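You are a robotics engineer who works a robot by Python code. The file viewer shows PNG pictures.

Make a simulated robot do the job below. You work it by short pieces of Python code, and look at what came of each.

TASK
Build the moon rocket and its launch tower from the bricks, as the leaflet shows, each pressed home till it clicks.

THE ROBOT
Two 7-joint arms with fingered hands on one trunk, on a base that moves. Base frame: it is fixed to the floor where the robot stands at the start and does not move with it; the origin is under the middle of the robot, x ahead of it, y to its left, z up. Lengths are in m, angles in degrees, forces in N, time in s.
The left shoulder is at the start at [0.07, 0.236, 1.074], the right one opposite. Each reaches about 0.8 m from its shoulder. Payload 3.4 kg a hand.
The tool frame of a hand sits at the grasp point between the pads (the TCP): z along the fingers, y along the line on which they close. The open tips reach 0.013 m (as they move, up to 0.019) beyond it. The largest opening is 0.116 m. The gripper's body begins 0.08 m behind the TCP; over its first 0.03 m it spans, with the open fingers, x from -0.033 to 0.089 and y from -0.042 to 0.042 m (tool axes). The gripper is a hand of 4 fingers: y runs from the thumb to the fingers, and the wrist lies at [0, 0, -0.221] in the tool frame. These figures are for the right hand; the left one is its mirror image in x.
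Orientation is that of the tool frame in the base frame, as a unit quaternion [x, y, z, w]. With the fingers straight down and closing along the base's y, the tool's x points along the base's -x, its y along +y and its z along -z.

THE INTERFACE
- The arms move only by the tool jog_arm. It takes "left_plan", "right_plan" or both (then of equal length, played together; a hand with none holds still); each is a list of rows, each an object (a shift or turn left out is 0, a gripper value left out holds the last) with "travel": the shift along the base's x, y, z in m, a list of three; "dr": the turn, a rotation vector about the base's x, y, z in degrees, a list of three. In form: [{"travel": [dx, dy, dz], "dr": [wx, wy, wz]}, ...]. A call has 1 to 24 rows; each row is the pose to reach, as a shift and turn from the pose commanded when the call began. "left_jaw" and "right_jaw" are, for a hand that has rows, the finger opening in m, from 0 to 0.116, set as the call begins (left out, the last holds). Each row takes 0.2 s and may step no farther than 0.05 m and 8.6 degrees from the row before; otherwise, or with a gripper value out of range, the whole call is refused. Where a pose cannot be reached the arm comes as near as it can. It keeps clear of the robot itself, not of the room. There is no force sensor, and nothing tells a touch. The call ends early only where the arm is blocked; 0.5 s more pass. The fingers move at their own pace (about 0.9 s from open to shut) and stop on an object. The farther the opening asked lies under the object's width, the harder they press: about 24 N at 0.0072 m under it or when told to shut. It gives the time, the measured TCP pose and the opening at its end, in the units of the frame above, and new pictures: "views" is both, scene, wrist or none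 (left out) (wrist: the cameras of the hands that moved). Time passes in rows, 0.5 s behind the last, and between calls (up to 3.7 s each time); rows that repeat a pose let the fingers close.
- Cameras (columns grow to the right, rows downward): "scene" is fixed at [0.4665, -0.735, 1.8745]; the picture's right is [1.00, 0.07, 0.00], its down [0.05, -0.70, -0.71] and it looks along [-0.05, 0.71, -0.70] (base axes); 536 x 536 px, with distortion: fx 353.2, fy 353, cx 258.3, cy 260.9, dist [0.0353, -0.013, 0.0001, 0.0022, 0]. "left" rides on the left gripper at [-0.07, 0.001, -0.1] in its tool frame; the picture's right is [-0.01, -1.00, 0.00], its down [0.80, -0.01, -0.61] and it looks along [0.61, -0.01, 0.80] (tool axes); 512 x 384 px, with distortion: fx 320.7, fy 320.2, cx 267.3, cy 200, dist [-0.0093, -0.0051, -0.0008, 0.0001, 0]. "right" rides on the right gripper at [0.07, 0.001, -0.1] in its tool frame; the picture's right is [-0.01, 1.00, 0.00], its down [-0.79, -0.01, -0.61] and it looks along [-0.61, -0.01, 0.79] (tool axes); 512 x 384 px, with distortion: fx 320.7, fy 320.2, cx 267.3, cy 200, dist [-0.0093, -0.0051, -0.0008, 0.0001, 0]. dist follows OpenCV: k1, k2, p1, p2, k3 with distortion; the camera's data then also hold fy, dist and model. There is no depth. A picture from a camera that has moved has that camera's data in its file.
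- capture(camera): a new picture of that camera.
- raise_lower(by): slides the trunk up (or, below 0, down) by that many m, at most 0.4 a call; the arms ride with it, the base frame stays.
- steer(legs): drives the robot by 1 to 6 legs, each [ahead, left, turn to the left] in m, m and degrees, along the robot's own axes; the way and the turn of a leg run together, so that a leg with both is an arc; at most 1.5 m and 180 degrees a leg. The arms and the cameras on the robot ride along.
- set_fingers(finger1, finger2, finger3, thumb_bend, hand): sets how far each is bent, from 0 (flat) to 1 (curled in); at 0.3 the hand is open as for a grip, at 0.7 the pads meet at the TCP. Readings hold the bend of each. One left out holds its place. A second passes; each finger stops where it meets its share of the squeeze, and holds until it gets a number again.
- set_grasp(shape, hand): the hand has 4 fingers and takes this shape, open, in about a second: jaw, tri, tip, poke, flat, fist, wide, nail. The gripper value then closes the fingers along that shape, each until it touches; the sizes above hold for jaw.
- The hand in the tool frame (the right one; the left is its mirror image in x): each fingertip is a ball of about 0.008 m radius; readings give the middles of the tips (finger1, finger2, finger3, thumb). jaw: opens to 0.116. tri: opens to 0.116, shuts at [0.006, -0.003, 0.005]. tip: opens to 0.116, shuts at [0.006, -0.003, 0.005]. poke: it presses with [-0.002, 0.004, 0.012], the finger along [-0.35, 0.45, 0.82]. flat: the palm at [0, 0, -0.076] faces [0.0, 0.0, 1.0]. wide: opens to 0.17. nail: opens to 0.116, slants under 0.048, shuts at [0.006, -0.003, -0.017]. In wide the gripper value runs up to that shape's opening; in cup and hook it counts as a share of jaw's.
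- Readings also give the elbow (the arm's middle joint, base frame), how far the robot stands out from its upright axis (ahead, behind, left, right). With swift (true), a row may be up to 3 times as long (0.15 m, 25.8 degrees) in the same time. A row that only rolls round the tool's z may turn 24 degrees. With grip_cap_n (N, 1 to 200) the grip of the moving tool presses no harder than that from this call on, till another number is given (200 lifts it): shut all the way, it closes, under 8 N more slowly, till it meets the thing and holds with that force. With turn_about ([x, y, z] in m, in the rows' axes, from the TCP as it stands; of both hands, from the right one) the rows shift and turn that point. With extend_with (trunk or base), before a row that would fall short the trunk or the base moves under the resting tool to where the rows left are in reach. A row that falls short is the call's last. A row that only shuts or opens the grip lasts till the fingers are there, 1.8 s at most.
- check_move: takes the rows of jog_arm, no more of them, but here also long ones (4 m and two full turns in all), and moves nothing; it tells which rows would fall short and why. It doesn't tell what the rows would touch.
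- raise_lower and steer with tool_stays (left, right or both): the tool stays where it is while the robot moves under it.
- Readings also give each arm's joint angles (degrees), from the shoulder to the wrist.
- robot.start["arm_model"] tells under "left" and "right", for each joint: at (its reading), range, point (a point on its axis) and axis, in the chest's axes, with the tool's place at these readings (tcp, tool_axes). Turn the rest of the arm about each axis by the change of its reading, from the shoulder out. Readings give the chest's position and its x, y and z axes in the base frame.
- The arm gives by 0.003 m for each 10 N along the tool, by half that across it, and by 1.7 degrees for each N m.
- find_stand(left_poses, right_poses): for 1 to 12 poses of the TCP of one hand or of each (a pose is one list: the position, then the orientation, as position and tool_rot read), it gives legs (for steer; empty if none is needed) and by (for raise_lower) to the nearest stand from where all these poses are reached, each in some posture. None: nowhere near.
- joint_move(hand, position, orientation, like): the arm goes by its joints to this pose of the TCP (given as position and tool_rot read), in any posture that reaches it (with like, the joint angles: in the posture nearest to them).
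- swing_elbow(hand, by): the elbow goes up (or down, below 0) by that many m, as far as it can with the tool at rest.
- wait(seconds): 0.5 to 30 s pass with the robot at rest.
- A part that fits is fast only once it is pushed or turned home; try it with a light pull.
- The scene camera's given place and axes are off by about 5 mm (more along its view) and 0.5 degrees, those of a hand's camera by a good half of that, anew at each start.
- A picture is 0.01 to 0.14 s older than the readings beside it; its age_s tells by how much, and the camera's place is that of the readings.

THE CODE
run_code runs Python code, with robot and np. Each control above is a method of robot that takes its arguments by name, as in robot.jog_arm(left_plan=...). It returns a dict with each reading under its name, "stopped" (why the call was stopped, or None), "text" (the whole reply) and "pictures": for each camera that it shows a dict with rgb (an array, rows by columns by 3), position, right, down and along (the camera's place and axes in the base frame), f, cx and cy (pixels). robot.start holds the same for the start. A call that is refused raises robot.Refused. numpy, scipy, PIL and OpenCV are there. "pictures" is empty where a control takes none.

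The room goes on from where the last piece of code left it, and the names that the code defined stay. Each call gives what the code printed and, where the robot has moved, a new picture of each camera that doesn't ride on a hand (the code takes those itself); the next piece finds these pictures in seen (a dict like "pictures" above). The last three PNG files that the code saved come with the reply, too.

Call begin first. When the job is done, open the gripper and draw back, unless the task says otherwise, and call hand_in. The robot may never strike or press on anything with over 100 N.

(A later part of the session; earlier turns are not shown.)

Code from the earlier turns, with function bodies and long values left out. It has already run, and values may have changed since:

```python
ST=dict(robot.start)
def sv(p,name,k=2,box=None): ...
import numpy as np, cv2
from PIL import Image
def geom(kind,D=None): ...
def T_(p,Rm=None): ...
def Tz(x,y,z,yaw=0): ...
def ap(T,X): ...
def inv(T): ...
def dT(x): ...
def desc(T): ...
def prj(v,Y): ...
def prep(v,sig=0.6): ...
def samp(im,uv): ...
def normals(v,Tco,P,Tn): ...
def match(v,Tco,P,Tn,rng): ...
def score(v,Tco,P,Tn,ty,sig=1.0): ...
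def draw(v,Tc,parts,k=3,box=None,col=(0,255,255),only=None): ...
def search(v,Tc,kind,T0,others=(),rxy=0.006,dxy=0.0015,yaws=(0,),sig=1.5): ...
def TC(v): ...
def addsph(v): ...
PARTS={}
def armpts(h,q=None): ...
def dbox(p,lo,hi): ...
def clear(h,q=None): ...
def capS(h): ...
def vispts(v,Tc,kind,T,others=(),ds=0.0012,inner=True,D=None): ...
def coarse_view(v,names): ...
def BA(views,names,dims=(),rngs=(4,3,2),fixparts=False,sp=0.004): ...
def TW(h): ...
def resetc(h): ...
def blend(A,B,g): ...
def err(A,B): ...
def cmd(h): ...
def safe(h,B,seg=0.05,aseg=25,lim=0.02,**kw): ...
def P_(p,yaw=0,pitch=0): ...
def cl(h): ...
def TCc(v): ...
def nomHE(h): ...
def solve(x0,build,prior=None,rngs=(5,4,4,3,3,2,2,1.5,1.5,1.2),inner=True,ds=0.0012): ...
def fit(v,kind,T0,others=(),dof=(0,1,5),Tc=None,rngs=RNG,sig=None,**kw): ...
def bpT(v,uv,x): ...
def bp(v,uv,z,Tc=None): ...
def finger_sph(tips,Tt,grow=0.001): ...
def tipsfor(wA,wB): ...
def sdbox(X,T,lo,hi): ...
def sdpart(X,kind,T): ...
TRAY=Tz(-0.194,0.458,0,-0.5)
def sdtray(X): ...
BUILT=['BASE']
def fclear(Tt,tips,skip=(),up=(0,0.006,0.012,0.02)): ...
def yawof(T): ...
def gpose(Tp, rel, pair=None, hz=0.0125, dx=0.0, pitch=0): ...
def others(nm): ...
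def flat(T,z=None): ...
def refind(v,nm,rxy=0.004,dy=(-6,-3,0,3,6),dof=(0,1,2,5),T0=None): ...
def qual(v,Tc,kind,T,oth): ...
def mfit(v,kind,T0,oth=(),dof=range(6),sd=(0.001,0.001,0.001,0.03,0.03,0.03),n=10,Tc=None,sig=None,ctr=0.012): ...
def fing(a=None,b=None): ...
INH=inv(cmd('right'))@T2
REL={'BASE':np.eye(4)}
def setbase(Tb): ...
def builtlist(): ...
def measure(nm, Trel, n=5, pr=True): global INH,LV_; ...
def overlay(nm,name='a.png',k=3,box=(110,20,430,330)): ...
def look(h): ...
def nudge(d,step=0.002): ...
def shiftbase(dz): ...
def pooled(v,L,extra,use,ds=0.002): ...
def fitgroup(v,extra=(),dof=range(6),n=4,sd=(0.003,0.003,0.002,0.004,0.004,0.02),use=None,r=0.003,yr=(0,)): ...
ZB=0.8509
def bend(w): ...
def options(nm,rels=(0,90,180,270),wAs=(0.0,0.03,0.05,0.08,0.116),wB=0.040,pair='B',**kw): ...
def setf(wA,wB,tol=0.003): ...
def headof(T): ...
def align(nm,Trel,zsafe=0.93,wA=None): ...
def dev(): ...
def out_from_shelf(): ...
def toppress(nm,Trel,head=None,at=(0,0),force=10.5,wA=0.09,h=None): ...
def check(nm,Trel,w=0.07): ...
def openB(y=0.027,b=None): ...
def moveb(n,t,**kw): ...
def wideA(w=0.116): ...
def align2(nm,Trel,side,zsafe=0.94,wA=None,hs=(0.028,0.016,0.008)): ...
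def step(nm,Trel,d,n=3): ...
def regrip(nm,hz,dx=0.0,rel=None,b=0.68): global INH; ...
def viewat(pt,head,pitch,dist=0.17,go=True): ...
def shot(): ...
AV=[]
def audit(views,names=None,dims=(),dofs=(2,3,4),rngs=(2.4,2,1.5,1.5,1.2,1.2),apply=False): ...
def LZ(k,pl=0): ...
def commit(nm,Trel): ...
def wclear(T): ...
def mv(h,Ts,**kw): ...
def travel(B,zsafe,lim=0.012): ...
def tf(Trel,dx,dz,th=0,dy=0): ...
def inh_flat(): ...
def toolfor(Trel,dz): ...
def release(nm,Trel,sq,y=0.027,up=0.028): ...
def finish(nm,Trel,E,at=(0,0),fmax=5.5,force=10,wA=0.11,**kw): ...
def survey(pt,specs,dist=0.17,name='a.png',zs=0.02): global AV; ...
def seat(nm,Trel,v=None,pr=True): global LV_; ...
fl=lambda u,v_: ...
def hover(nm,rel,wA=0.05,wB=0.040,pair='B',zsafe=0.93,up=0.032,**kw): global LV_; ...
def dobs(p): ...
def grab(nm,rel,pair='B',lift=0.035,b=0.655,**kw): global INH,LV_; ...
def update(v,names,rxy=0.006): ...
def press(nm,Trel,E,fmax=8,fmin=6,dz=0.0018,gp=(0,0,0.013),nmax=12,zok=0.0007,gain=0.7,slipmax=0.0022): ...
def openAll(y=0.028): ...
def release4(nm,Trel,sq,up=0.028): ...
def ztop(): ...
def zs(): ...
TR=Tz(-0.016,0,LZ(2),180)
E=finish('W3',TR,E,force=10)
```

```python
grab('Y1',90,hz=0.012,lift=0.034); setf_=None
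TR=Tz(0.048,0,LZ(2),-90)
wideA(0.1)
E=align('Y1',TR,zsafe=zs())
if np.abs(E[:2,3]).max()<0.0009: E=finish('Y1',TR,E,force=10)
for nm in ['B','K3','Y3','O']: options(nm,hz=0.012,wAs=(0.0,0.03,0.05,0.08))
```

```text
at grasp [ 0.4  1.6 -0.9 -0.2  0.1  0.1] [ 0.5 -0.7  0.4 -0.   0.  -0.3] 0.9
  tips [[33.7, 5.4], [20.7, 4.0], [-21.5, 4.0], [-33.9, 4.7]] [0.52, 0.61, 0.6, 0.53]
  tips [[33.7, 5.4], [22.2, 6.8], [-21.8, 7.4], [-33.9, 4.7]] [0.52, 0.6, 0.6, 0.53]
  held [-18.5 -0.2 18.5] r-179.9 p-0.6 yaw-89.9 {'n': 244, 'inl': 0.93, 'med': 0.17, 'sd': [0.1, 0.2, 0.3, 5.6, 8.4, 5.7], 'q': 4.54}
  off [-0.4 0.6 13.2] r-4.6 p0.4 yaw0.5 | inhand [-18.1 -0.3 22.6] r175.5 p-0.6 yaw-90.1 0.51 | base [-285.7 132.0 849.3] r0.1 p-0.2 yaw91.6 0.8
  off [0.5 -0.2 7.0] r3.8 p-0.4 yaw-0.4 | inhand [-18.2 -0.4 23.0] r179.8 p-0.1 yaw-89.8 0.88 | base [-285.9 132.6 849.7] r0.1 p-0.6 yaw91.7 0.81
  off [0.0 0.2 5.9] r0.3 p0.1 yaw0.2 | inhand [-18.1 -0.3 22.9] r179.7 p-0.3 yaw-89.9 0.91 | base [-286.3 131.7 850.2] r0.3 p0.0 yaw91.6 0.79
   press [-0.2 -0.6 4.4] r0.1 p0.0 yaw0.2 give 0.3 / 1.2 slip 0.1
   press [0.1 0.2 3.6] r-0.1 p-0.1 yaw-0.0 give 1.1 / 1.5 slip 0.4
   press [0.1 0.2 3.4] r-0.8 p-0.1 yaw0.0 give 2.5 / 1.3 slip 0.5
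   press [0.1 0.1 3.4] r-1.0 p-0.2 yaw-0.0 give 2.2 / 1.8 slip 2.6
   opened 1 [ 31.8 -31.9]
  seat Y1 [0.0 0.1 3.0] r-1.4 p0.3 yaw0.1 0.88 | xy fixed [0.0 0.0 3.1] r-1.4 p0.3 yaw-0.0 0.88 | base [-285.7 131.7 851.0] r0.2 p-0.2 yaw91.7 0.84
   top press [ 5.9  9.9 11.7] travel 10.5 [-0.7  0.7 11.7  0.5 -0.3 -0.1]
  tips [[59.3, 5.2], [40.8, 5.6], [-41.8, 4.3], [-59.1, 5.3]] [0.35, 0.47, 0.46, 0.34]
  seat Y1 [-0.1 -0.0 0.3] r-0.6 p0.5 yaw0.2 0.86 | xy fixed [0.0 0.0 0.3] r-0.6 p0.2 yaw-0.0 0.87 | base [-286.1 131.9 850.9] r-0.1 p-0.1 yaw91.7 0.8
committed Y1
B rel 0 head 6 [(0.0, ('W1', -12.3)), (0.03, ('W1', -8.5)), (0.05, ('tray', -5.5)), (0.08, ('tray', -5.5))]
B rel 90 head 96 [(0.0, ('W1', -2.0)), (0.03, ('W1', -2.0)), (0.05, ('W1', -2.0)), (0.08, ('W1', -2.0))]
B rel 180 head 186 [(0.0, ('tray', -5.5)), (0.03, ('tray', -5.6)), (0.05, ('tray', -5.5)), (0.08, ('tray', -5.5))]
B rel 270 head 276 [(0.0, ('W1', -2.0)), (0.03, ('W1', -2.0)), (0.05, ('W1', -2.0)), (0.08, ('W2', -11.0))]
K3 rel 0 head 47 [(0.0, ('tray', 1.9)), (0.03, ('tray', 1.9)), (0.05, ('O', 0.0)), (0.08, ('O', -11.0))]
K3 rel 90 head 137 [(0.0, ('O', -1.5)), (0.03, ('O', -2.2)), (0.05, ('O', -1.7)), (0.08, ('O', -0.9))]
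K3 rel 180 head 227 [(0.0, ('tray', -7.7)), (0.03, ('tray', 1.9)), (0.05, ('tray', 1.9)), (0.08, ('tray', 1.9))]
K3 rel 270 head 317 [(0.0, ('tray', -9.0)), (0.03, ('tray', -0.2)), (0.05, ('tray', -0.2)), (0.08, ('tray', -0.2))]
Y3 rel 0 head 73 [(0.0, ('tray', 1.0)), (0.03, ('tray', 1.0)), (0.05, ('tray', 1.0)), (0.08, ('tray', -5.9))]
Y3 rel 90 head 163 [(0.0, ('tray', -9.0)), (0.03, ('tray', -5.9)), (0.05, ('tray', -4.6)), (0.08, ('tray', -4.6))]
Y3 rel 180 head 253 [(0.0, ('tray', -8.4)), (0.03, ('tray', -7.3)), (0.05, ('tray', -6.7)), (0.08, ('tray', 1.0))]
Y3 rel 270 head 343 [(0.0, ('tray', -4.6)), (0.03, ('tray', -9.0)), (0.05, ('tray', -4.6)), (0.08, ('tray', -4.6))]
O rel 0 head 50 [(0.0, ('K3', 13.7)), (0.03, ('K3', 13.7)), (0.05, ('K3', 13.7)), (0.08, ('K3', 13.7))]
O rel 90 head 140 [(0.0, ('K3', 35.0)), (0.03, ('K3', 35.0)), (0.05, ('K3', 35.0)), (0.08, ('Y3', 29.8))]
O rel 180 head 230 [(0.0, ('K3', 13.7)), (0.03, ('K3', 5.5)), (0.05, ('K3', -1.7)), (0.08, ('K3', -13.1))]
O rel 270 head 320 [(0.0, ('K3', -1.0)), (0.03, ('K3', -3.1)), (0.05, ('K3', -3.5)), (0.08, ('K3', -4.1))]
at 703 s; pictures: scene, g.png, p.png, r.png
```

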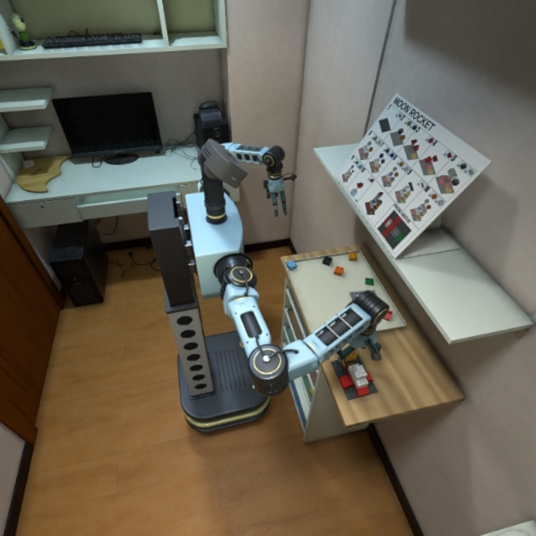

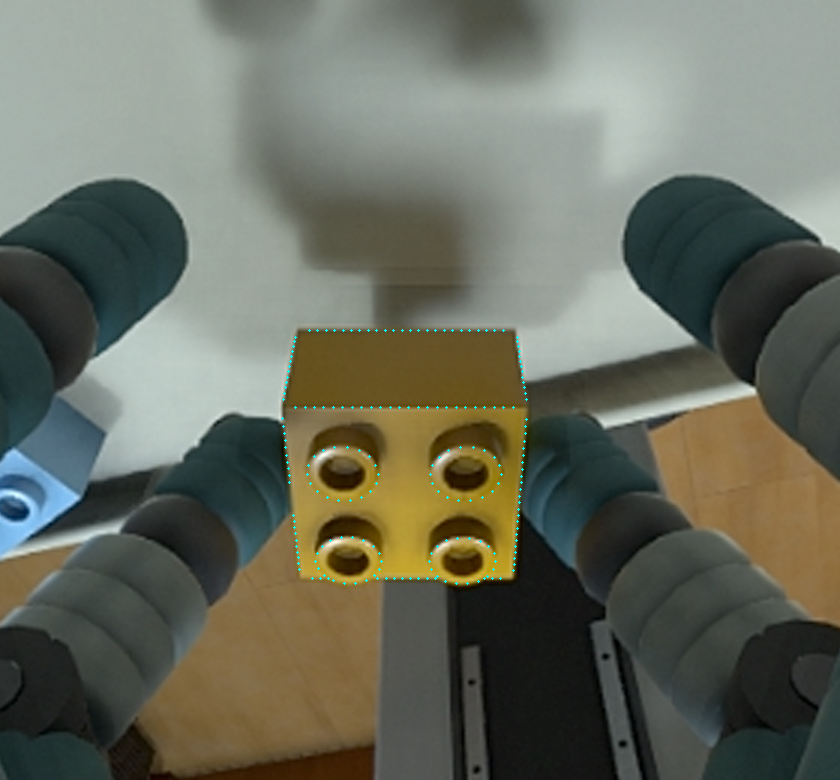

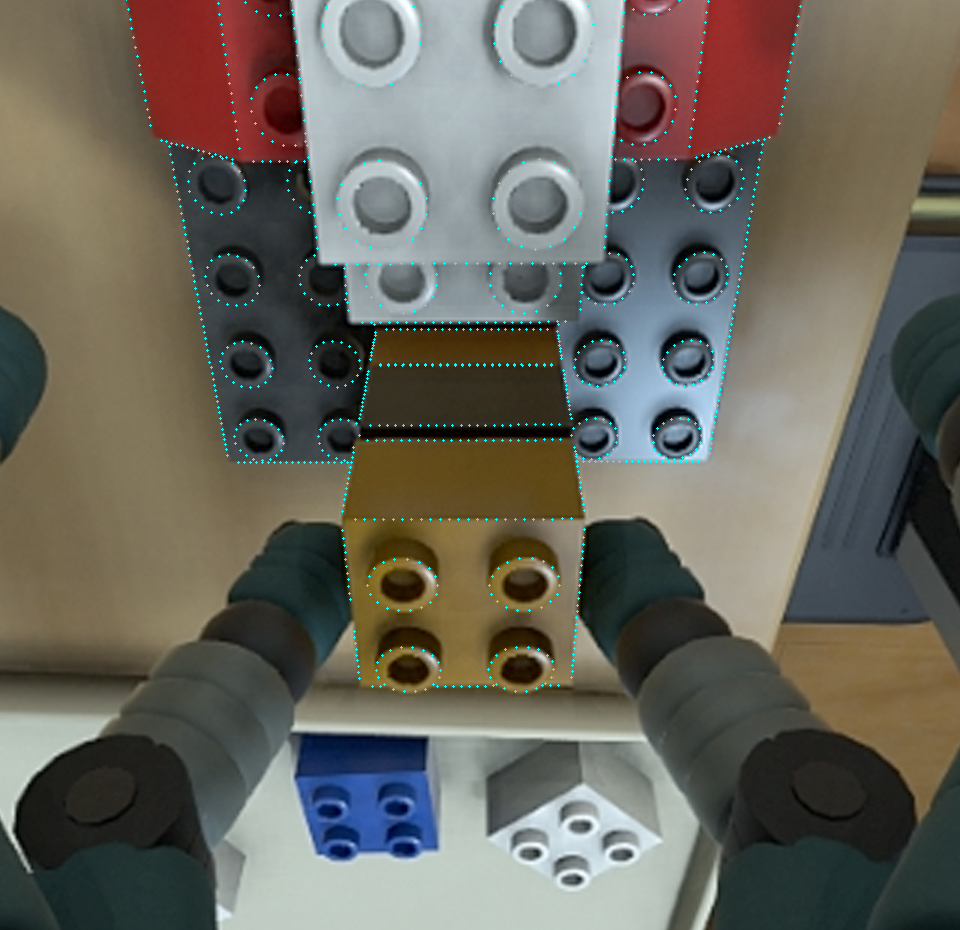

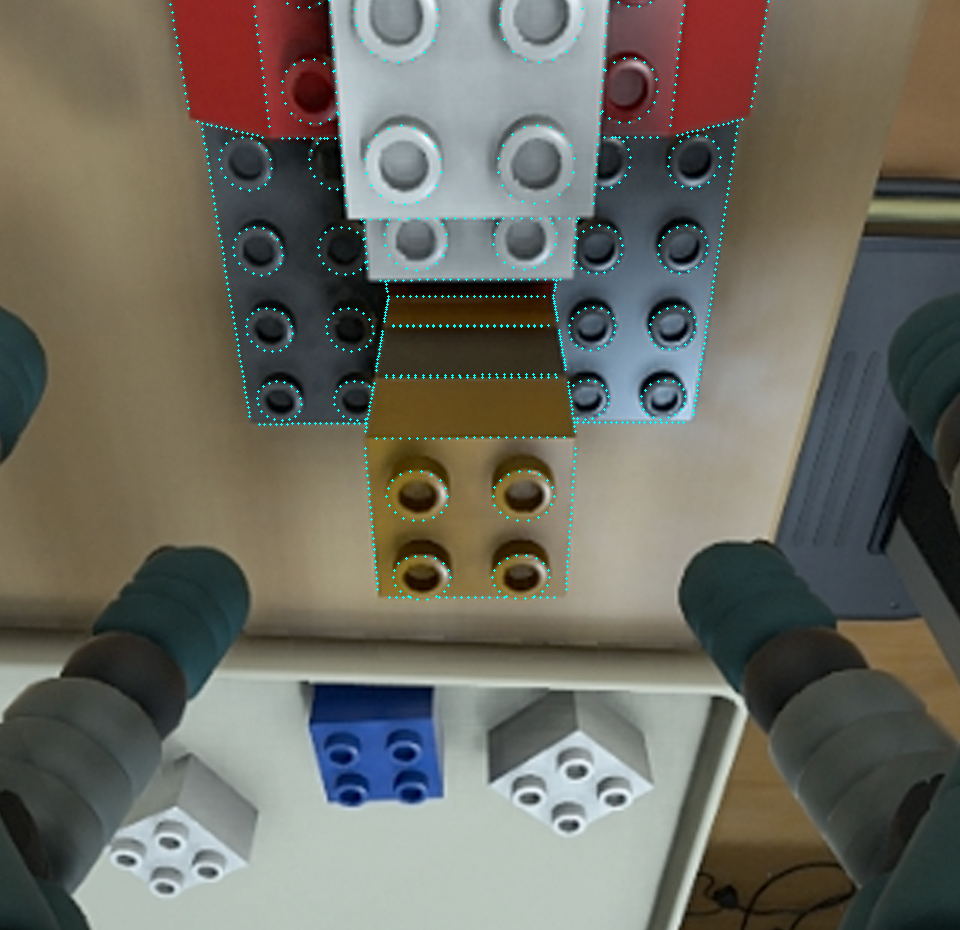

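```python
hover('B',90,wA=0.06,wB=0.036,hz=0.013,zsafe=zs(),up=0.03)
update(LV_,['W1','W2']); tp=np.array(ST['right_fingertips']); print(tp)
for dy in (0,0.001,0.002):
    for dx in (0,0.002,0.004):
        G=gpose(PARTS['B'][1]@T_([dy,-dx,0]),90,hz=0.013); print(dy,dx,fclear(G,tp))
```

```text
B [-265.1 288.4 854.6] r0.0 p0.0 yaw5.5 {'n': 256, 'inl': 0.84, 'med': 0.2} moved [-0.2 -0.5 -0.4  0.   0.  -0.1]
right W [-0.2631  0.2701  0.9038] z [ 0.  0. -1.] x [ 0.099 -0.995  0.   ] w 0.0629 q [71.7, 76.7, -68.7, 120.1, -91.9, 95.0, 36.8] el [-0.51  0.09  1.1 ] stop None
   clear {'up': 0.265, 'fore': 0.048, 'hand': 0.048, 'cam': 0.167}
  W1 [-316.3 296.4 855.0] r0.0 p0.0 yaw45.3 {'n': 133, 'inl': 0.89, 'med': 0.15} [-0.2 -0.7  0.   0.   0.  -0.2]
  W2 [-204.5 329.4 855.0] r0.0 p0.0 yaw32.4 {'n': 132, 'inl': 0.92, 'med': 0.18} [ 0.9 -1.7  0.   0.   0.   0.9]
[[ 0.0185  0.0394  0.0049]
 [-0.0195  0.0264  0.0053]
 [-0.0191 -0.0268  0.0055]
 [ 0.0191 -0.0391  0.0047]]
0 0 [('tray', -8.8), ('W1', -4.1), ('B', 3.2)]
0 0.002 [('tray', -8.3), ('W1', -5.4), ('B', 2.7)]
0 0.004 [('W1', -6.7), ('tray', -6.3), ('B', 2.6)]
0.001 0 [('tray', -8.8), ('W1', -3.3), ('B', 2.3)]
0.001 0.002 [('tray', -8.4), ('W1', -4.6), ('B', 1.7)]
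0.001 0.004 [('tray', -6.4), ('W1', -5.9), ('B', 1.6)]
0.002 0 [('tray', -8.8), ('W1', -2.8), ('B', 1.4)]
0.002 0.002 [('tray', -8.5), ('W1', -3.8), ('B', 0.8)]
0.002 0.004 [('tray', -6.5), ('W1', -5.1), ('B', 0.6)]
at 708 s; pictures: scene, h.png
```

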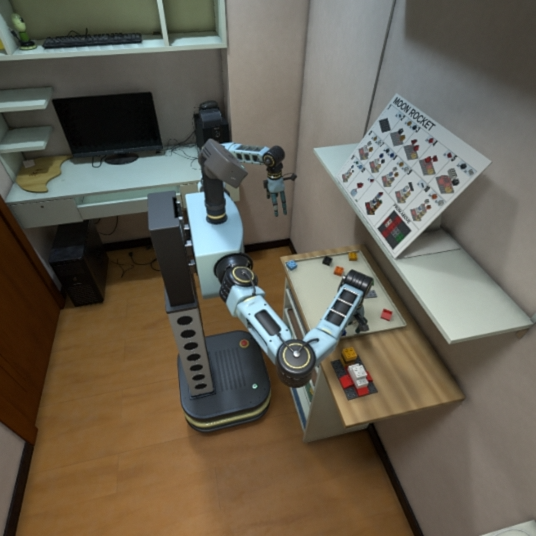

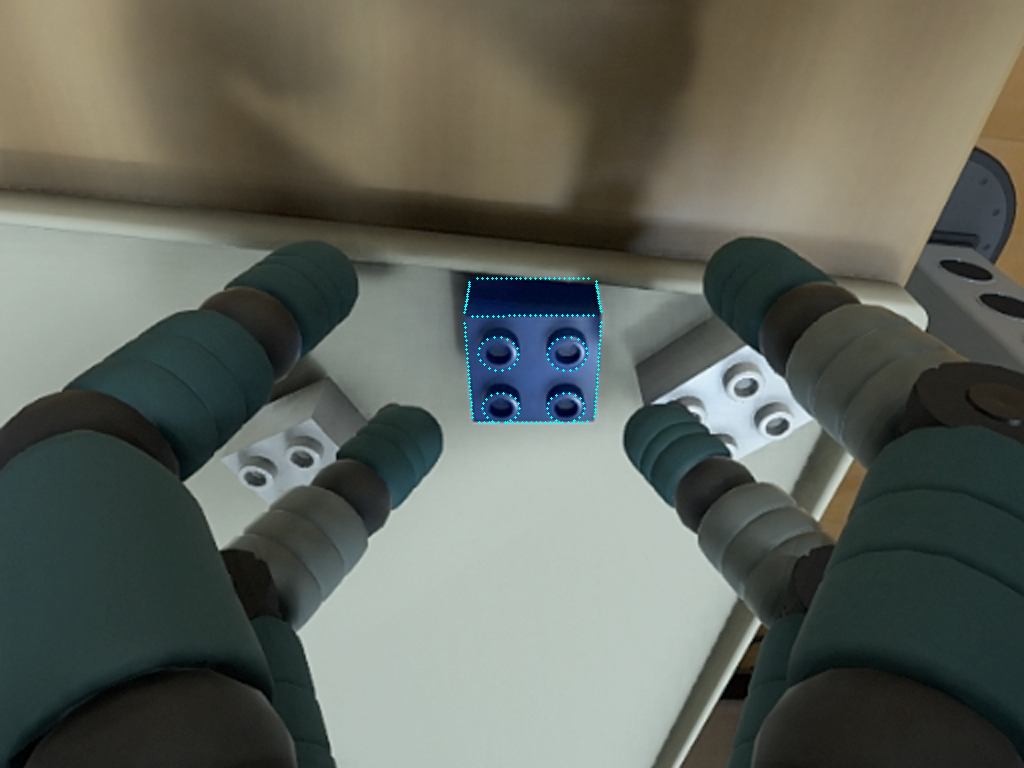

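```python
for dy in (0,0.0015):
    for dx in (0,0.002,0.004):
        G=gpose(PARTS['B'][1]@T_([dy,-dx,0]),90,'B',hz=0.013); print(dy,dx,fclear(G,tp))
```

```text
0 0 [('W1', -1.5), ('tray', 1.2), ('B', 2.6)]
0 0.002 [('W1', -0.2), ('B', 2.6), ('tray', 3.2)]
0 0.004 [('W1', 1.2), ('B', 2.6), ('tray', 3.6)]
0.0015 0 [('W1', -0.7), ('tray', 1.1), ('B', 1.1)]
0.0015 0.002 [('W1', 0.7), ('B', 1.1), ('tray', 3.1)]
0.0015 0.004 [('B', 1.1), ('W1', 2.1), ('tray', 3.6)]
at 708 s; pictures: none, as the robot has not moved
```

```python
_gpose=gpose
def gpose(Tp,rel,pair=None,hz=0.0125,dx=0.0,pitch=0,dy=0.0): return _gpose(Tp@T_([0,dy,0]),rel,pair,hz,dx,pitch)
def measure(nm,Trel,n=5,pr=True):
    global INH,LV_
    v=look('right'); k=PARTS[nm][0]; kw=dict(sd=(0.0007,0.0007,0.001,0.02,0.02,0.02),sig=(0.002,0.002,0.002,0.05,0.05,0.05))
    Th,i1=mfit(v,k,cmd('right')@INH,builtlist(),n=n,**kw)
    if i1['inl']<0.76:
        c=[(Th,i1)]+[mfit(v,k,cmd('right')@T_([0,0,z])@INH,builtlist(),n=4,**kw) for z in (-0.002,0.002,0.004)]; Th,i1=max(c,key=lambda o:o[1]['q'])
    INH=inv(cmd('right'))@Th
    Tb,i2=fitgroup(v,[(k,Th)]); setbase(Tb); PARTS[nm][1]=Th
    E=inv(Tb@Trel)@Th; LV_=v
    if pr: print('  off',desc(E),'| inhand',desc(INH),i1['inl'],'| base',desc(Tb),i2['inl'])
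    return E
grab('B',90,hz=0.013,dx=0.0008,dy=-0.003,lift=0.036,b=0.638)
wideA(0.1)
TR=Tz(-0.016,0,LZ(3),-90)
E=align('B',TR,zsafe=zs())
```

```text
at grasp [ 0.7 -0.   0.   0.  -0.   0.2] [-0.3  1.2 -0.4  0.  -0.  -0.1] 0.83
  tips [[39.4, 4.9], [22.0, 5.3], [-21.9, 5.6], [-39.1, 4.7]] [0.49, 0.61, 0.6, 0.49]
  tips [[39.4, 4.9], [21.3, 6.1], [-21.4, 6.1], [-39.1, 4.7]] [0.49, 0.6, 0.61, 0.49]
  held [-21.7 0.1 17.7] r179.8 p0.3 yaw-90.6 {'n': 237, 'inl': 0.92, 'med': 0.13, 'sd': [0.1, 0.2, 0.3, 5.6, 8.5, 5.7], 'q': 5.02}
  off [-0.9 -0.6 16.5] r-0.7 p1.0 yaw-0.1 | inhand [-21.6 0.3 17.2] r179.6 p-0.8 yaw-90.5 0.83 | base [-285.4 132.7 850.9] r-0.1 p-0.3 yaw91.7 0.87
  off [0.2 0.2 7.7] r0.1 p0.4 yaw-0.1 | inhand [-21.7 0.3 17.1] r180.0 p-0.8 yaw-90.5 0.77 | base [-286.1 132.5 851.2] r0.2 p-0.3 yaw91.8 0.88
  off [0.2 -0.1 5.9] r-0.2 p0.5 yaw-0.1 | inhand [-21.6 0.4 17.2] r179.8 p-0.9 yaw-90.5 0.82 | base [-286.8 132.4 851.1] r0.4 p-0.2 yaw92.0 0.89
at 723 s; pictures: scene, g.png, p.png
```

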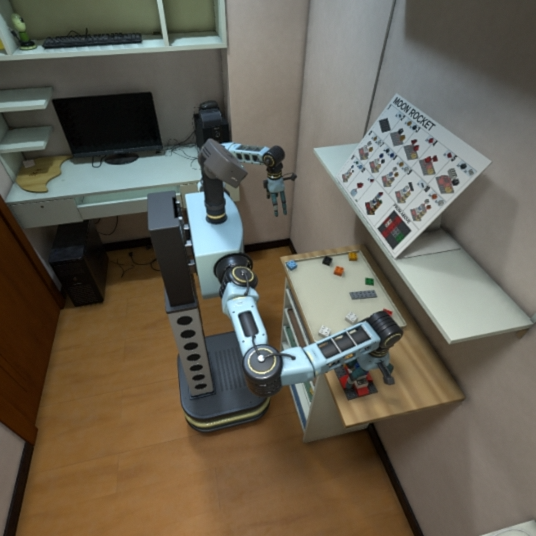

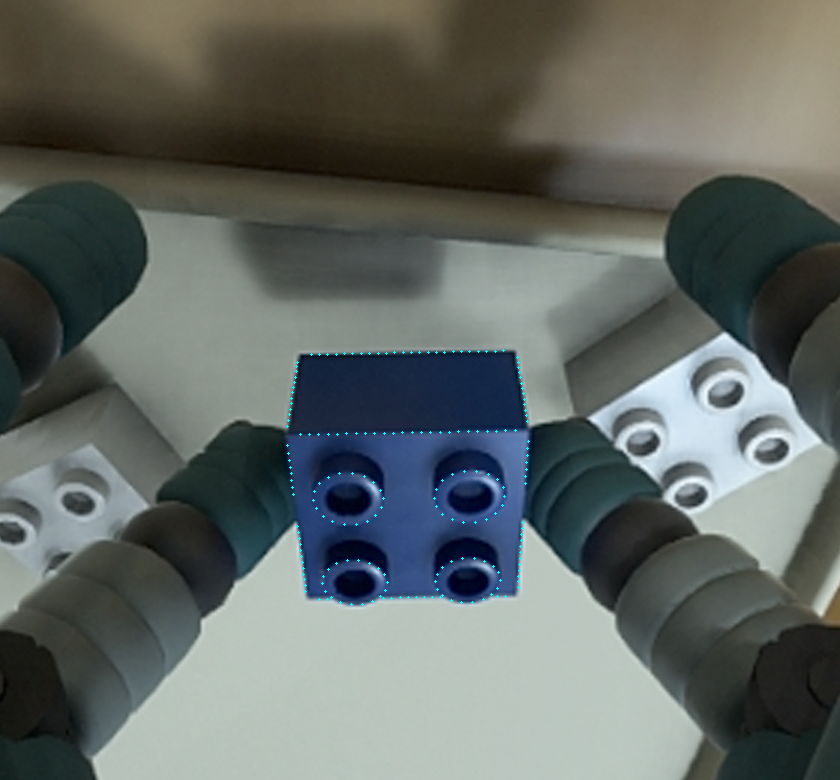

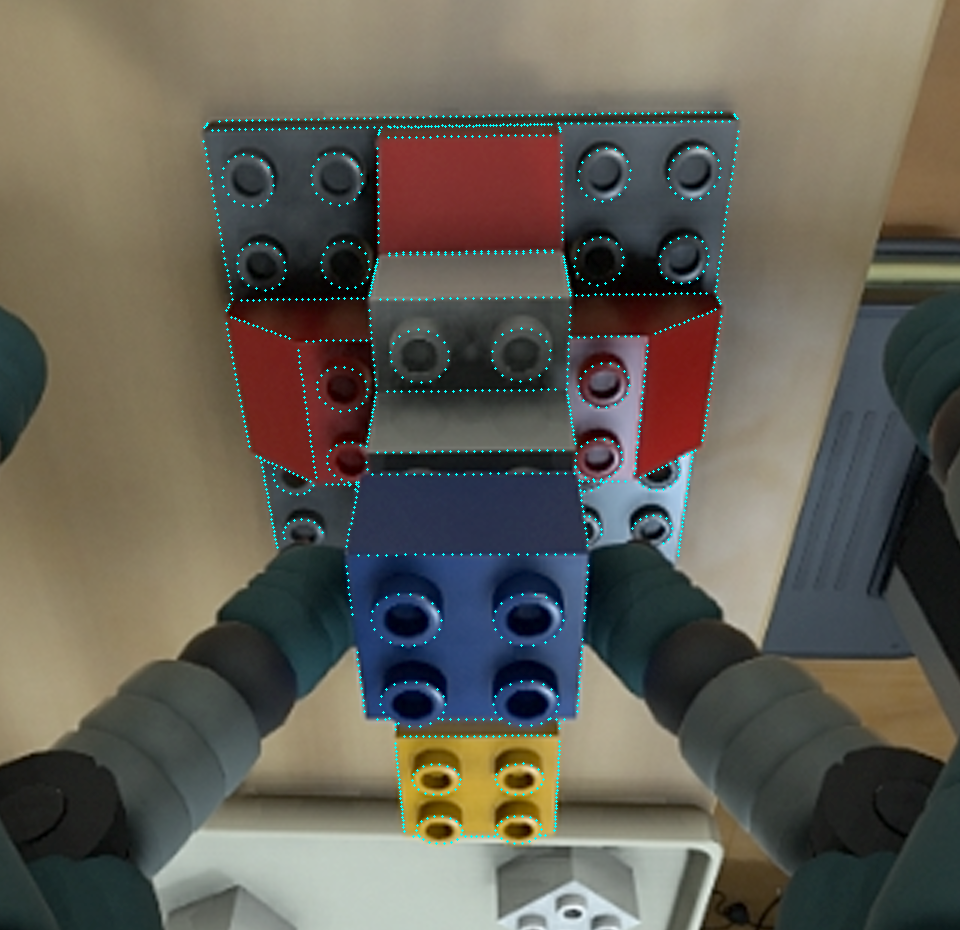

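```python
E=finish('B',TR,E,force=10,fmax=3.5)
if 'B' in BUILT:
    hover('K3',180,wA=0.05,wB=0.038,hz=0.013,zsafe=zs(),up=0.03); tp=np.array(ST['right_fingertips'])
    print(fclear(gpose(PARTS['K3'][1],180,'B',hz=0.013),tp))
    im=draw(LV_,LV_['Tc'],[tuple(PARTS['K3'])],2.5)
    X=ap(TRAY,np.array([[x,0.191,0.868] for x in np.arange(-0.16,0.16,0.005)])); Y=ap(inv(LV_['Tc']),X); Y=Y[Y[:,2]>0.04]
    for u in prj(LV_,Y): cv2.circle(im,(int(u[0]*2.5+.75),int(u[1]*2.5+.75)),2,(255,0,255),-1)
    Image.fromarray(im).save('h.png')
```

```text
press [0.1 -0.6 3.9] r-0.1 p0.3 yaw-0.1 give -0.3 / -2.0 slip 0.2
   press [-0.1 -0.2 3.6] r-0.1 p0.4 yaw0.1 give 0.8 / 0.3 slip 0.4
   press [-0.0 -0.2 3.3] r-0.8 p0.0 yaw0.1 give 2.2 / 1.6 slip 0.6
   press [-0.1 -0.2 3.2] r-0.4 p0.2 yaw0.1 give 3.5 / 3.7 slip 1.1
   press [-0.1 -0.1 2.8] r-0.3 p0.2 yaw-0.0 give 4.3 / 3.9 slip 1.6
   opened 1 [ 30.8 -32. ]
  seat B [-0.2 0.2 1.2] r0.2 p0.9 yaw0.2 0.86 | xy fixed [0.0 0.0 1.4] r0.1 p0.4 yaw0.0 0.86 | base [-287.1 132.7 852.1] r0.4 p-0.1 yaw91.9 0.85
   top press [ 3.8  6.7 11.5] travel 12.8 [-1.1  0.5 11.5  0.7 -0.8 -0.2]
  tips [[59.3, 4.9], [41.3, 5.8], [-41.9, 6.2], [-58.7, 4.3]] [0.35, 0.46, 0.47, 0.35]
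  seat B [-0.0 0.1 -0.1] r0.1 p0.2 yaw0.2 0.86 | xy fixed [-0.0 0.0 0.1] r0.1 p0.1 yaw0.0 0.85 | base [-286.5 132.8 851.5] r0.2 p-0.1 yaw91.6 0.84
committed B
K3 [-180.1 617.6 855.2] r0.0 p0.0 yaw46.9 {'n': 254, 'inl': 0.84, 'med': 0.26} moved [ 0.6 -1.7  0.2  0.   0.  -0.6]
right W [-0.1687  0.6329  0.902 ] z [-0.001 -0.004 -1.   ] x [ 0.676  0.736 -0.004] w 0.0531 q [90.2, 1.7, -88.0, 67.5, -90.7, 91.9, -71.6] el [-0.32  0.37  1.11] stop None
   clear {'up': 0.088, 'fore': 0.021, 'hand': 0.021, 'cam': 0.092}
[('tray', 3.3), ('K3', 4.0), ('O', 10.7)]
at 752 s; pictures: scene, p.png, r.png, h.png
```

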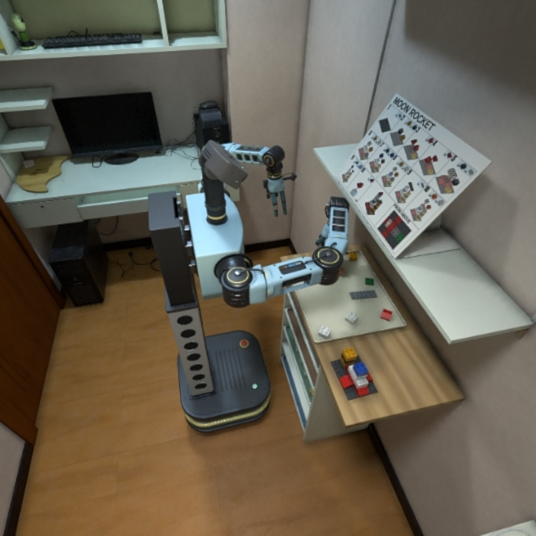

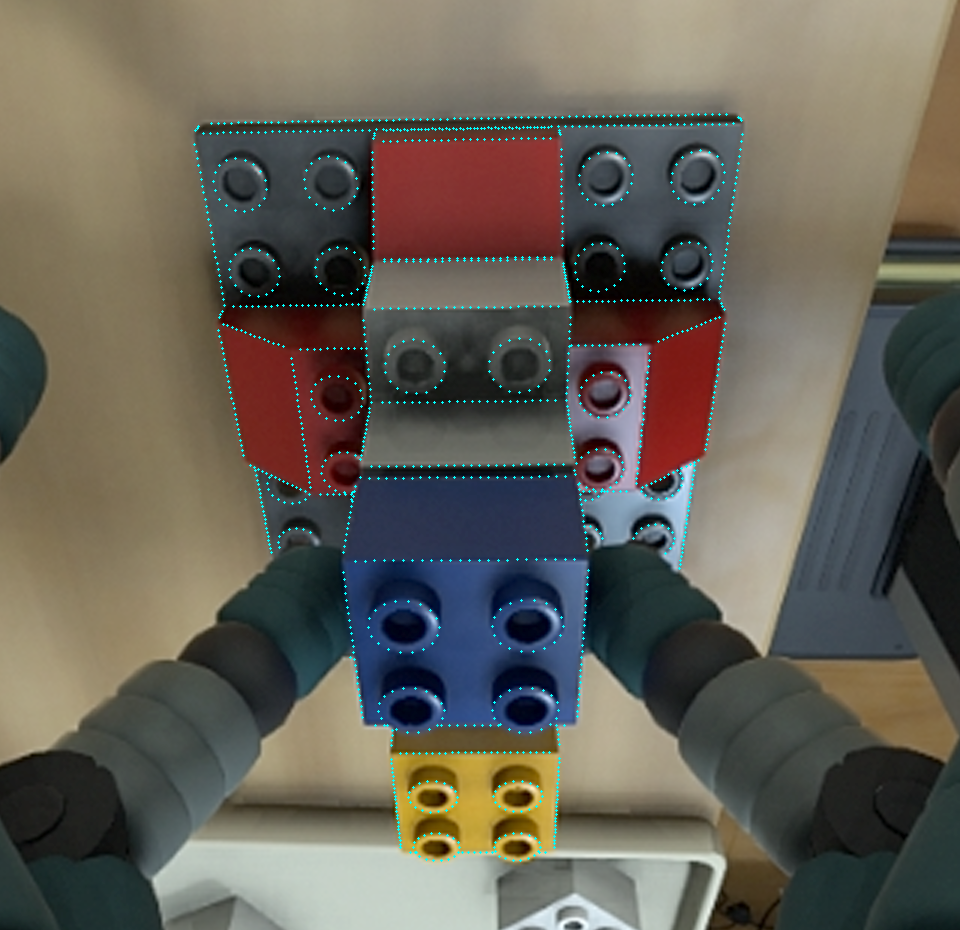

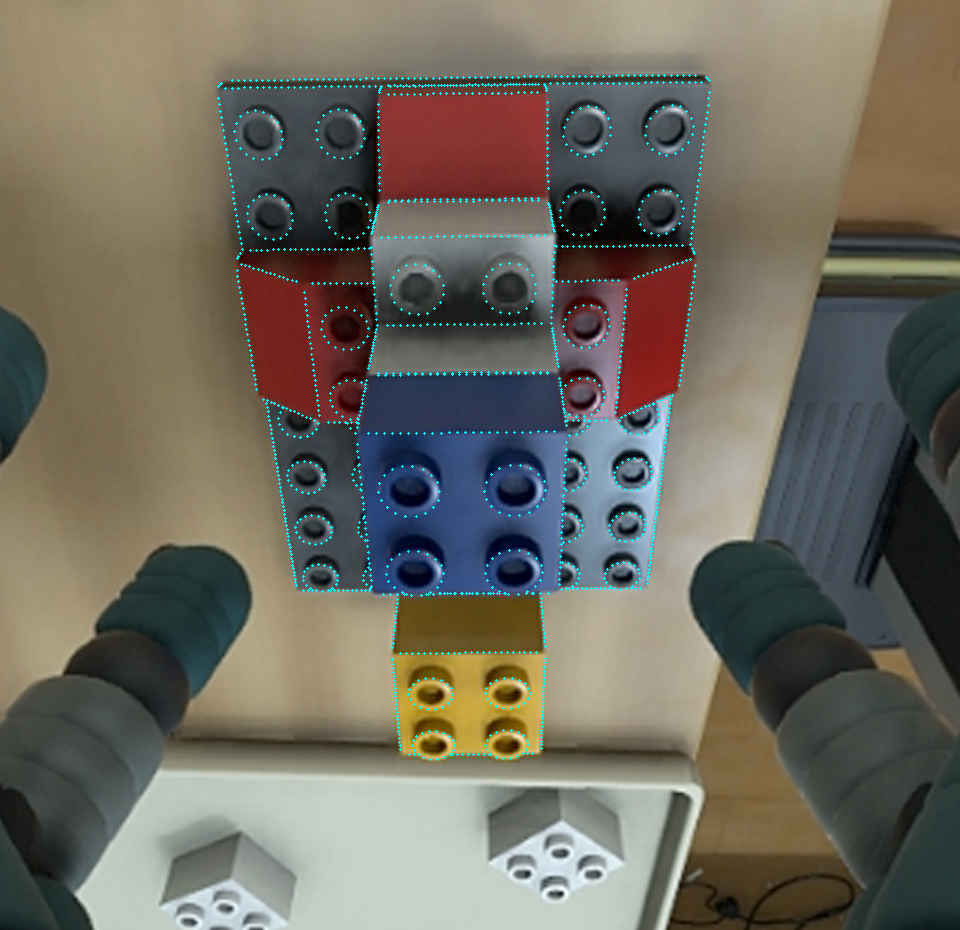

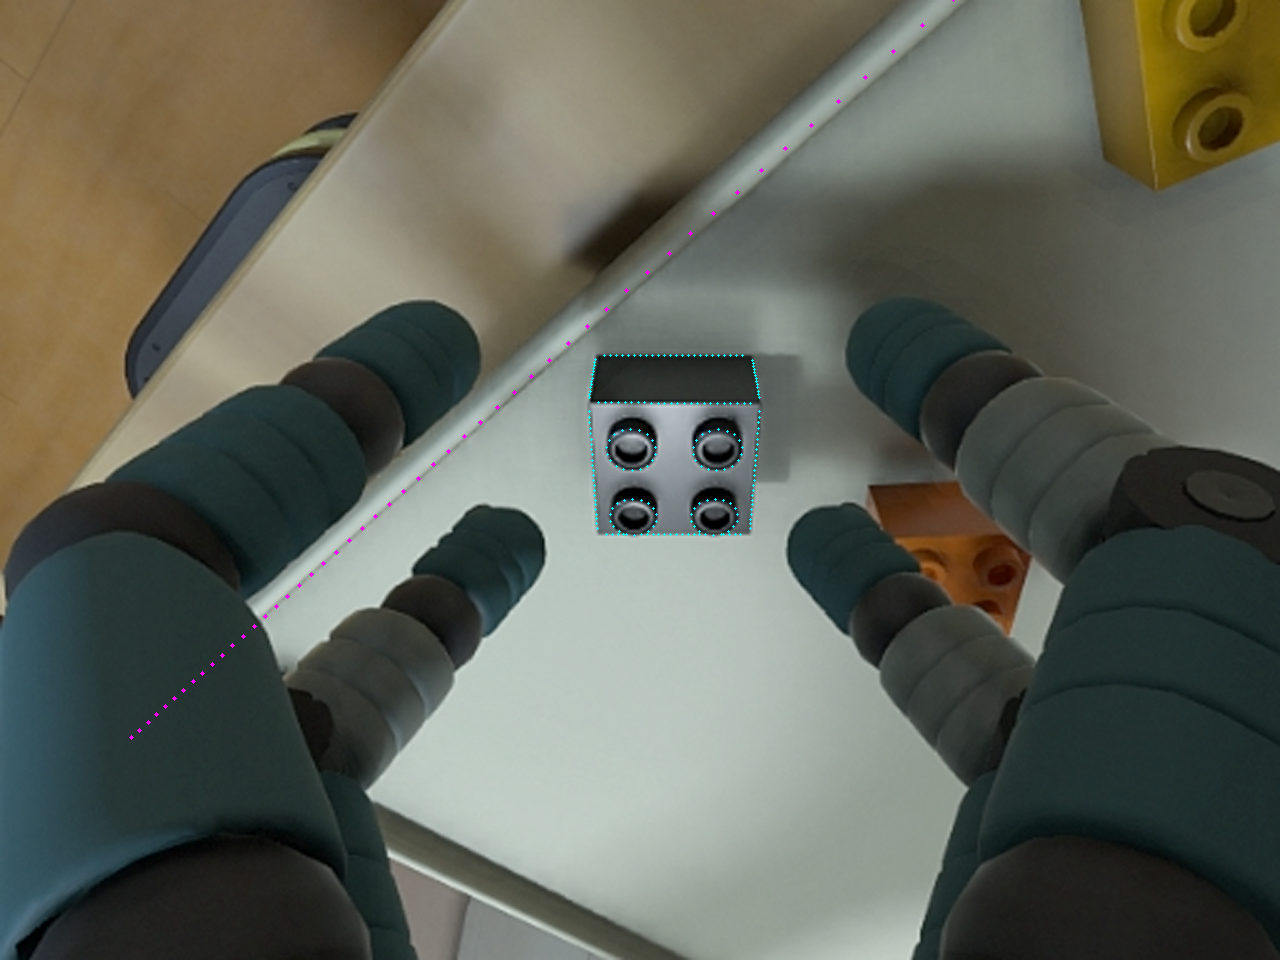

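```python
grab('K3',180,hz=0.0125,lift=0.031,b=0.638); wideA(0.1)
TR=Tz(0.048,0,LZ(3),180)
E=align('K3',TR,zsafe=zs()); cl('right')
if np.abs(E[:2,3]).max()<0.0009: E=finish('K3',TR,E,force=10,fmax=4)
```

```text
at grasp [-0.2 -0.4 -1.4 -0.3  0.1  0.1] [-1.4  0.2  0.3 -0.  -0.   0. ] 0.87
  tips [[34.5, 4.9], [22.3, 4.9], [-21.7, 5.0], [-33.9, 4.3]] [0.52, 0.6, 0.6, 0.52]
  tips [[34.5, 4.9], [20.4, 5.6], [-22.6, 6.2], [-33.9, 4.3]] [0.52, 0.61, 0.6, 0.52]
  held [-18.8 -0.3 18.4] r179.5 p0.3 yaw0.1 {'n': 235, 'inl': 0.88, 'med': 0.16, 'sd': [0.2, 0.1, 0.3, 8.7, 5.7, 5.9], 'q': 5.44}
  off [0.0 -2.6 17.3] r-0.1 p-0.3 yaw-0.1 | inhand [-18.7 1.5 18.0] r179.8 p0.2 yaw-0.1 0.8 | base [-285.5 132.9 849.8] r-0.0 p-0.2 yaw91.9 0.78
  off [-0.4 -0.0 8.1] r0.1 p0.0 yaw0.4 | inhand [-18.6 1.5 18.0] r179.8 p0.3 yaw-0.1 0.86 | base [-286.2 132.2 849.9] r0.3 p0.0 yaw91.6 0.78
  off [0.4 0.8 5.9] r-0.1 p-0.4 yaw-0.2 | inhand [-18.7 1.5 18.0] r179.8 p0.2 yaw-0.1 0.81 | base [-286.9 132.9 849.6] r0.3 p-0.3 yaw91.8 0.78
  off [0.2 0.1 5.5] r-0.3 p-0.3 yaw-0.2 | inhand [-18.6 1.5 18.0] r179.7 p0.2 yaw-0.2 0.81 | base [-286.7 133.1 849.8] r0.2 p-0.4 yaw92.0 0.77
right W [-0.2853  0.1617  0.9384] z [-0.006  0.005 -1.   ] x [ 0.026 -1.    -0.005] w 0.1034 q [86.0, 91.7, -78.1, 113.9, -86.3, 97.2, 21.0] el [-0.58  0.07  1.12] stop None
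   clear {'up': 0.326, 'fore': 0.046, 'hand': 0.046, 'cam': 0.146}
   press [-0.0 -0.5 4.3] r-0.6 p0.1 yaw-0.2 give 0.2 / -0.2 slip -0.0
   press [-0.4 0.0 3.6] r-0.5 p0.3 yaw-0.1 give 1.2 / 1.6 slip 0.1
   press [-0.3 0.0 3.3] r-0.6 p-0.5 yaw0.1 give 2.3 / 2.2 slip 0.5
   press [-0.3 0.0 3.1] r-0.7 p0.0 yaw0.1 give 3.4 / 4.8 slip 0.9
   press [-0.3 -0.0 2.8] r-0.9 p-0.2 yaw0.0 give 4.2 / 4.7 slip 1.6
   opened 1 [ 31.9 -32.5]
  seat K3 [-0.4 -0.1 2.7] r-1.0 p-0.1 yaw0.2 0.85 | xy fixed [-0.0 0.0 3.1] r-0.7 p-0.5 yaw0.0 0.87 | base [-285.9 131.7 850.7] r0.0 p-0.0 yaw92.1 0.77
   top press [ 6.7 10.2] travel 8.8 [-0.5  0.3 10.2  0.4 -0.4 -0.1]
  tips [[58.7, 5.2], [42.2, 4.8], [-42.9, 4.6], [-59.1, 4.4]] [0.35, 0.46, 0.46, 0.34]
  seat K3 [-0.2 0.0 0.2] r-0.0 p-0.3 yaw-0.2 0.9 | xy fixed [0.0 -0.0 0.5] r-0.1 p-0.5 yaw0.0 0.89 | base [-286.2 132.5 849.8] r0.1 p-0.1 yaw91.9 0.76
committed K3
at 788 s; pictures: scene, g.png, p.png, r.png
```

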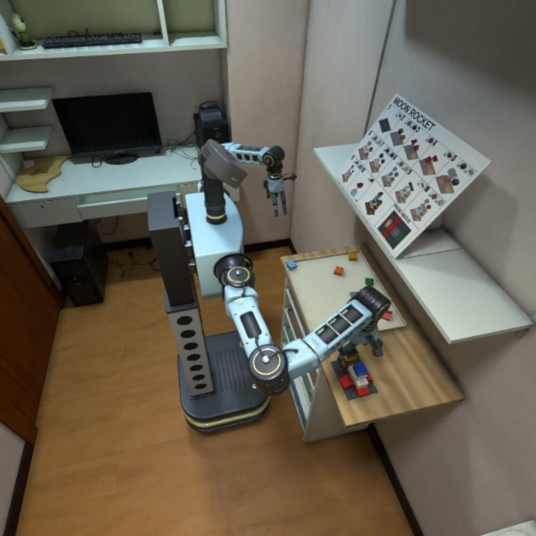

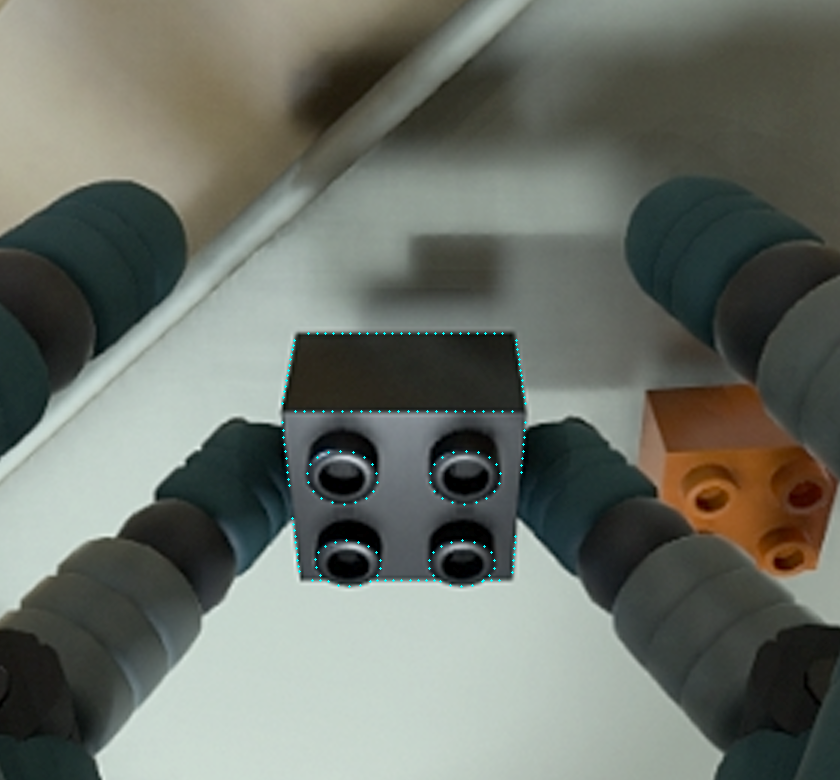

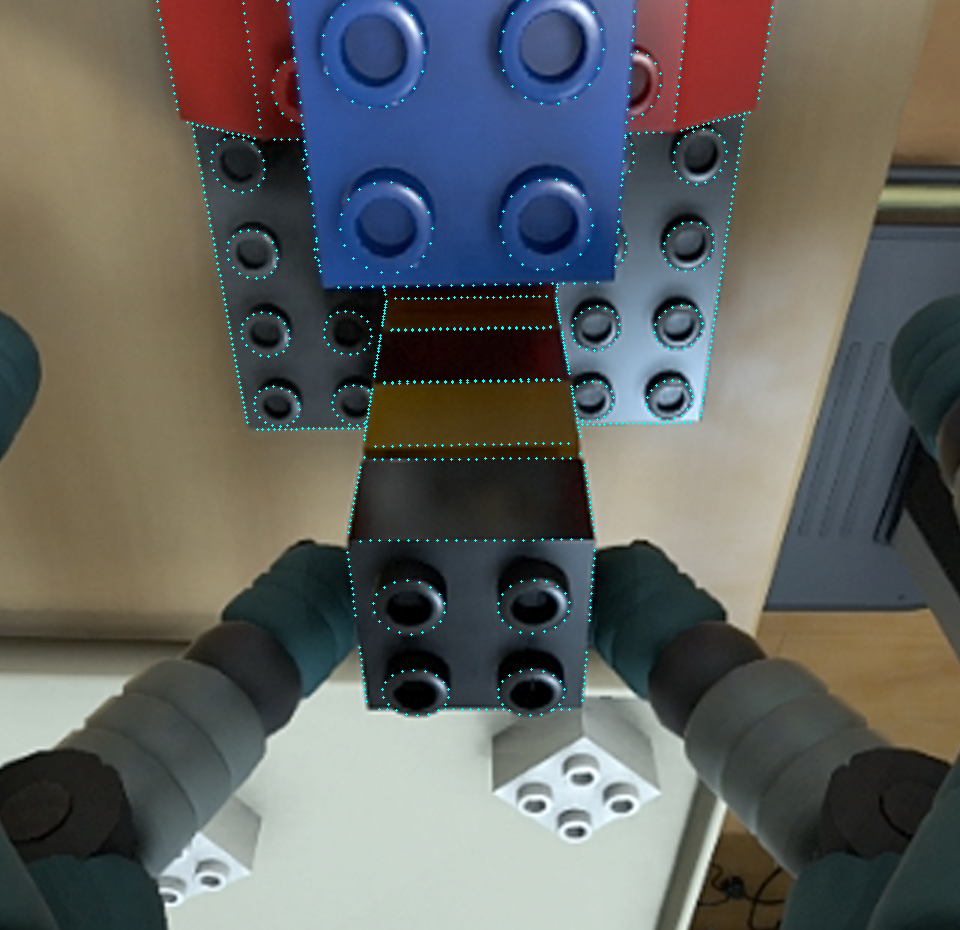

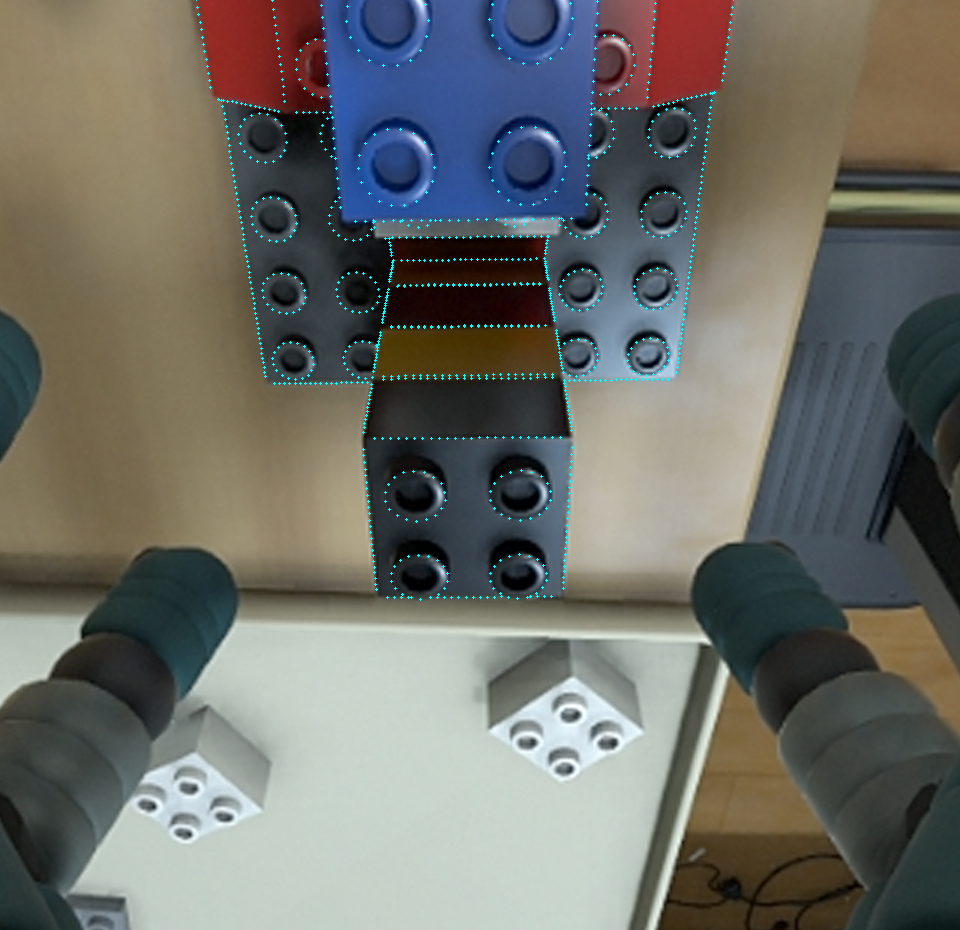

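```python
def survey(pt,specs,dist=0.2,name='a.png',k=1.6):
    global AV
    U=cmd('right'); U[2,3]=max(U[2,3],ztop()+0.03); mv('right',U); setf(0.116,0.116); AV=[]; setbase(flat(PARTS['BASE'][1],ZB))
    for hd,pt_ in specs:
        B=viewat(pt,hd,pt_,dist); A=cmd('right'); tp=tipsfor(0.116,0.116)
        pc=lambda A,B:min(fclear(blend(A,B,s),tp,up=(0,))[0][1] for s in np.linspace(0,1,11))
        way=[B]
        if pc(A,B)<12:
            U=B.copy(); U[2,3]=max(ztop()+0.035,B[2,3]); U0=A.copy(); U0[2,3]=max(A[2,3],U[2,3]); way=[U0,U,B]
            if min(pc(A,U0),pc(U0,U),pc(U,B))<12: print('skip',hd,pt_); continue
        if min(wclear(x) for x in way)<0.02: print('skip (shelf)',hd,pt_); continue
        for x in way: safe('right',x,seg=0.1,aseg=40)
        AV.append(shot())
    ims=[v['rgb'][::-1,::-1] for v in AV[-4:]]; ims+=[ims[0]*0]*(4-len(ims))
    sv(np.vstack([np.hstack(ims[:2]),np.hstack(ims[2:])]),name,k)
survey((0.012,0,0.055),[(91,25),(55,32),(25,22),(0,12)],dist=0.205)
RL=audit(AV)
```

```text
view [-287.0 132.2 850.8] r0.2 p0.3 yaw91.7 0.82
  view [-286.4 131.4 850.8] r-0.1 p-0.2 yaw91.7 0.85
  view [-286.0 132.4 851.0] r-0.2 p-0.3 yaw92.1 0.83
  view [-287.0 131.7 850.0] r0.2 p-0.1 yaw91.8 0.83
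median 0.21
   K1 [-16.0 -0.0 6.4] r1.3 p-1.5 yaw-0.0 top 18.80
   Y2 [48.0 0.0 6.7] r-0.7 p1.4 yaw-90.0 top 19.13
   R3 [16.0 0.0 6.8] r-0.5 p0.4 yaw180.0 top 19.20
   R1 [-16.0 -32.0 6.8] r0.4 p-0.0 yaw90.0 top 19.18
   R2 [-16.0 32.0 7.1] r0.1 p-0.0 yaw-90.0 top 19.45
   R4 [-48.0 -0.0 7.0] r-0.0 p0.4 yaw0.0 top 19.37
   K2 [48.0 -0.0 26.4] r-0.4 p0.2 yaw-90.0 top 38.76
   W42 [-16.0 0.0 26.1] r-0.3 p-0.1 yaw0.0 top 38.47
   W3 [-16.0 -0.0 45.7] r-0.3 p-0.0 yaw-180.0 top 58.08
   Y1 [48.0 -0.0 45.2] r-1.2 p1.4 yaw-90.0 top 57.61
   B [-16.0 0.0 64.6] r0.2 p-0.1 yaw-90.0 top 77.00
   K3 [48.0 -0.0 64.6] r-0.4 p-0.5 yaw-180.0 top 76.96
at 798 s; pictures: scene, a.png
```

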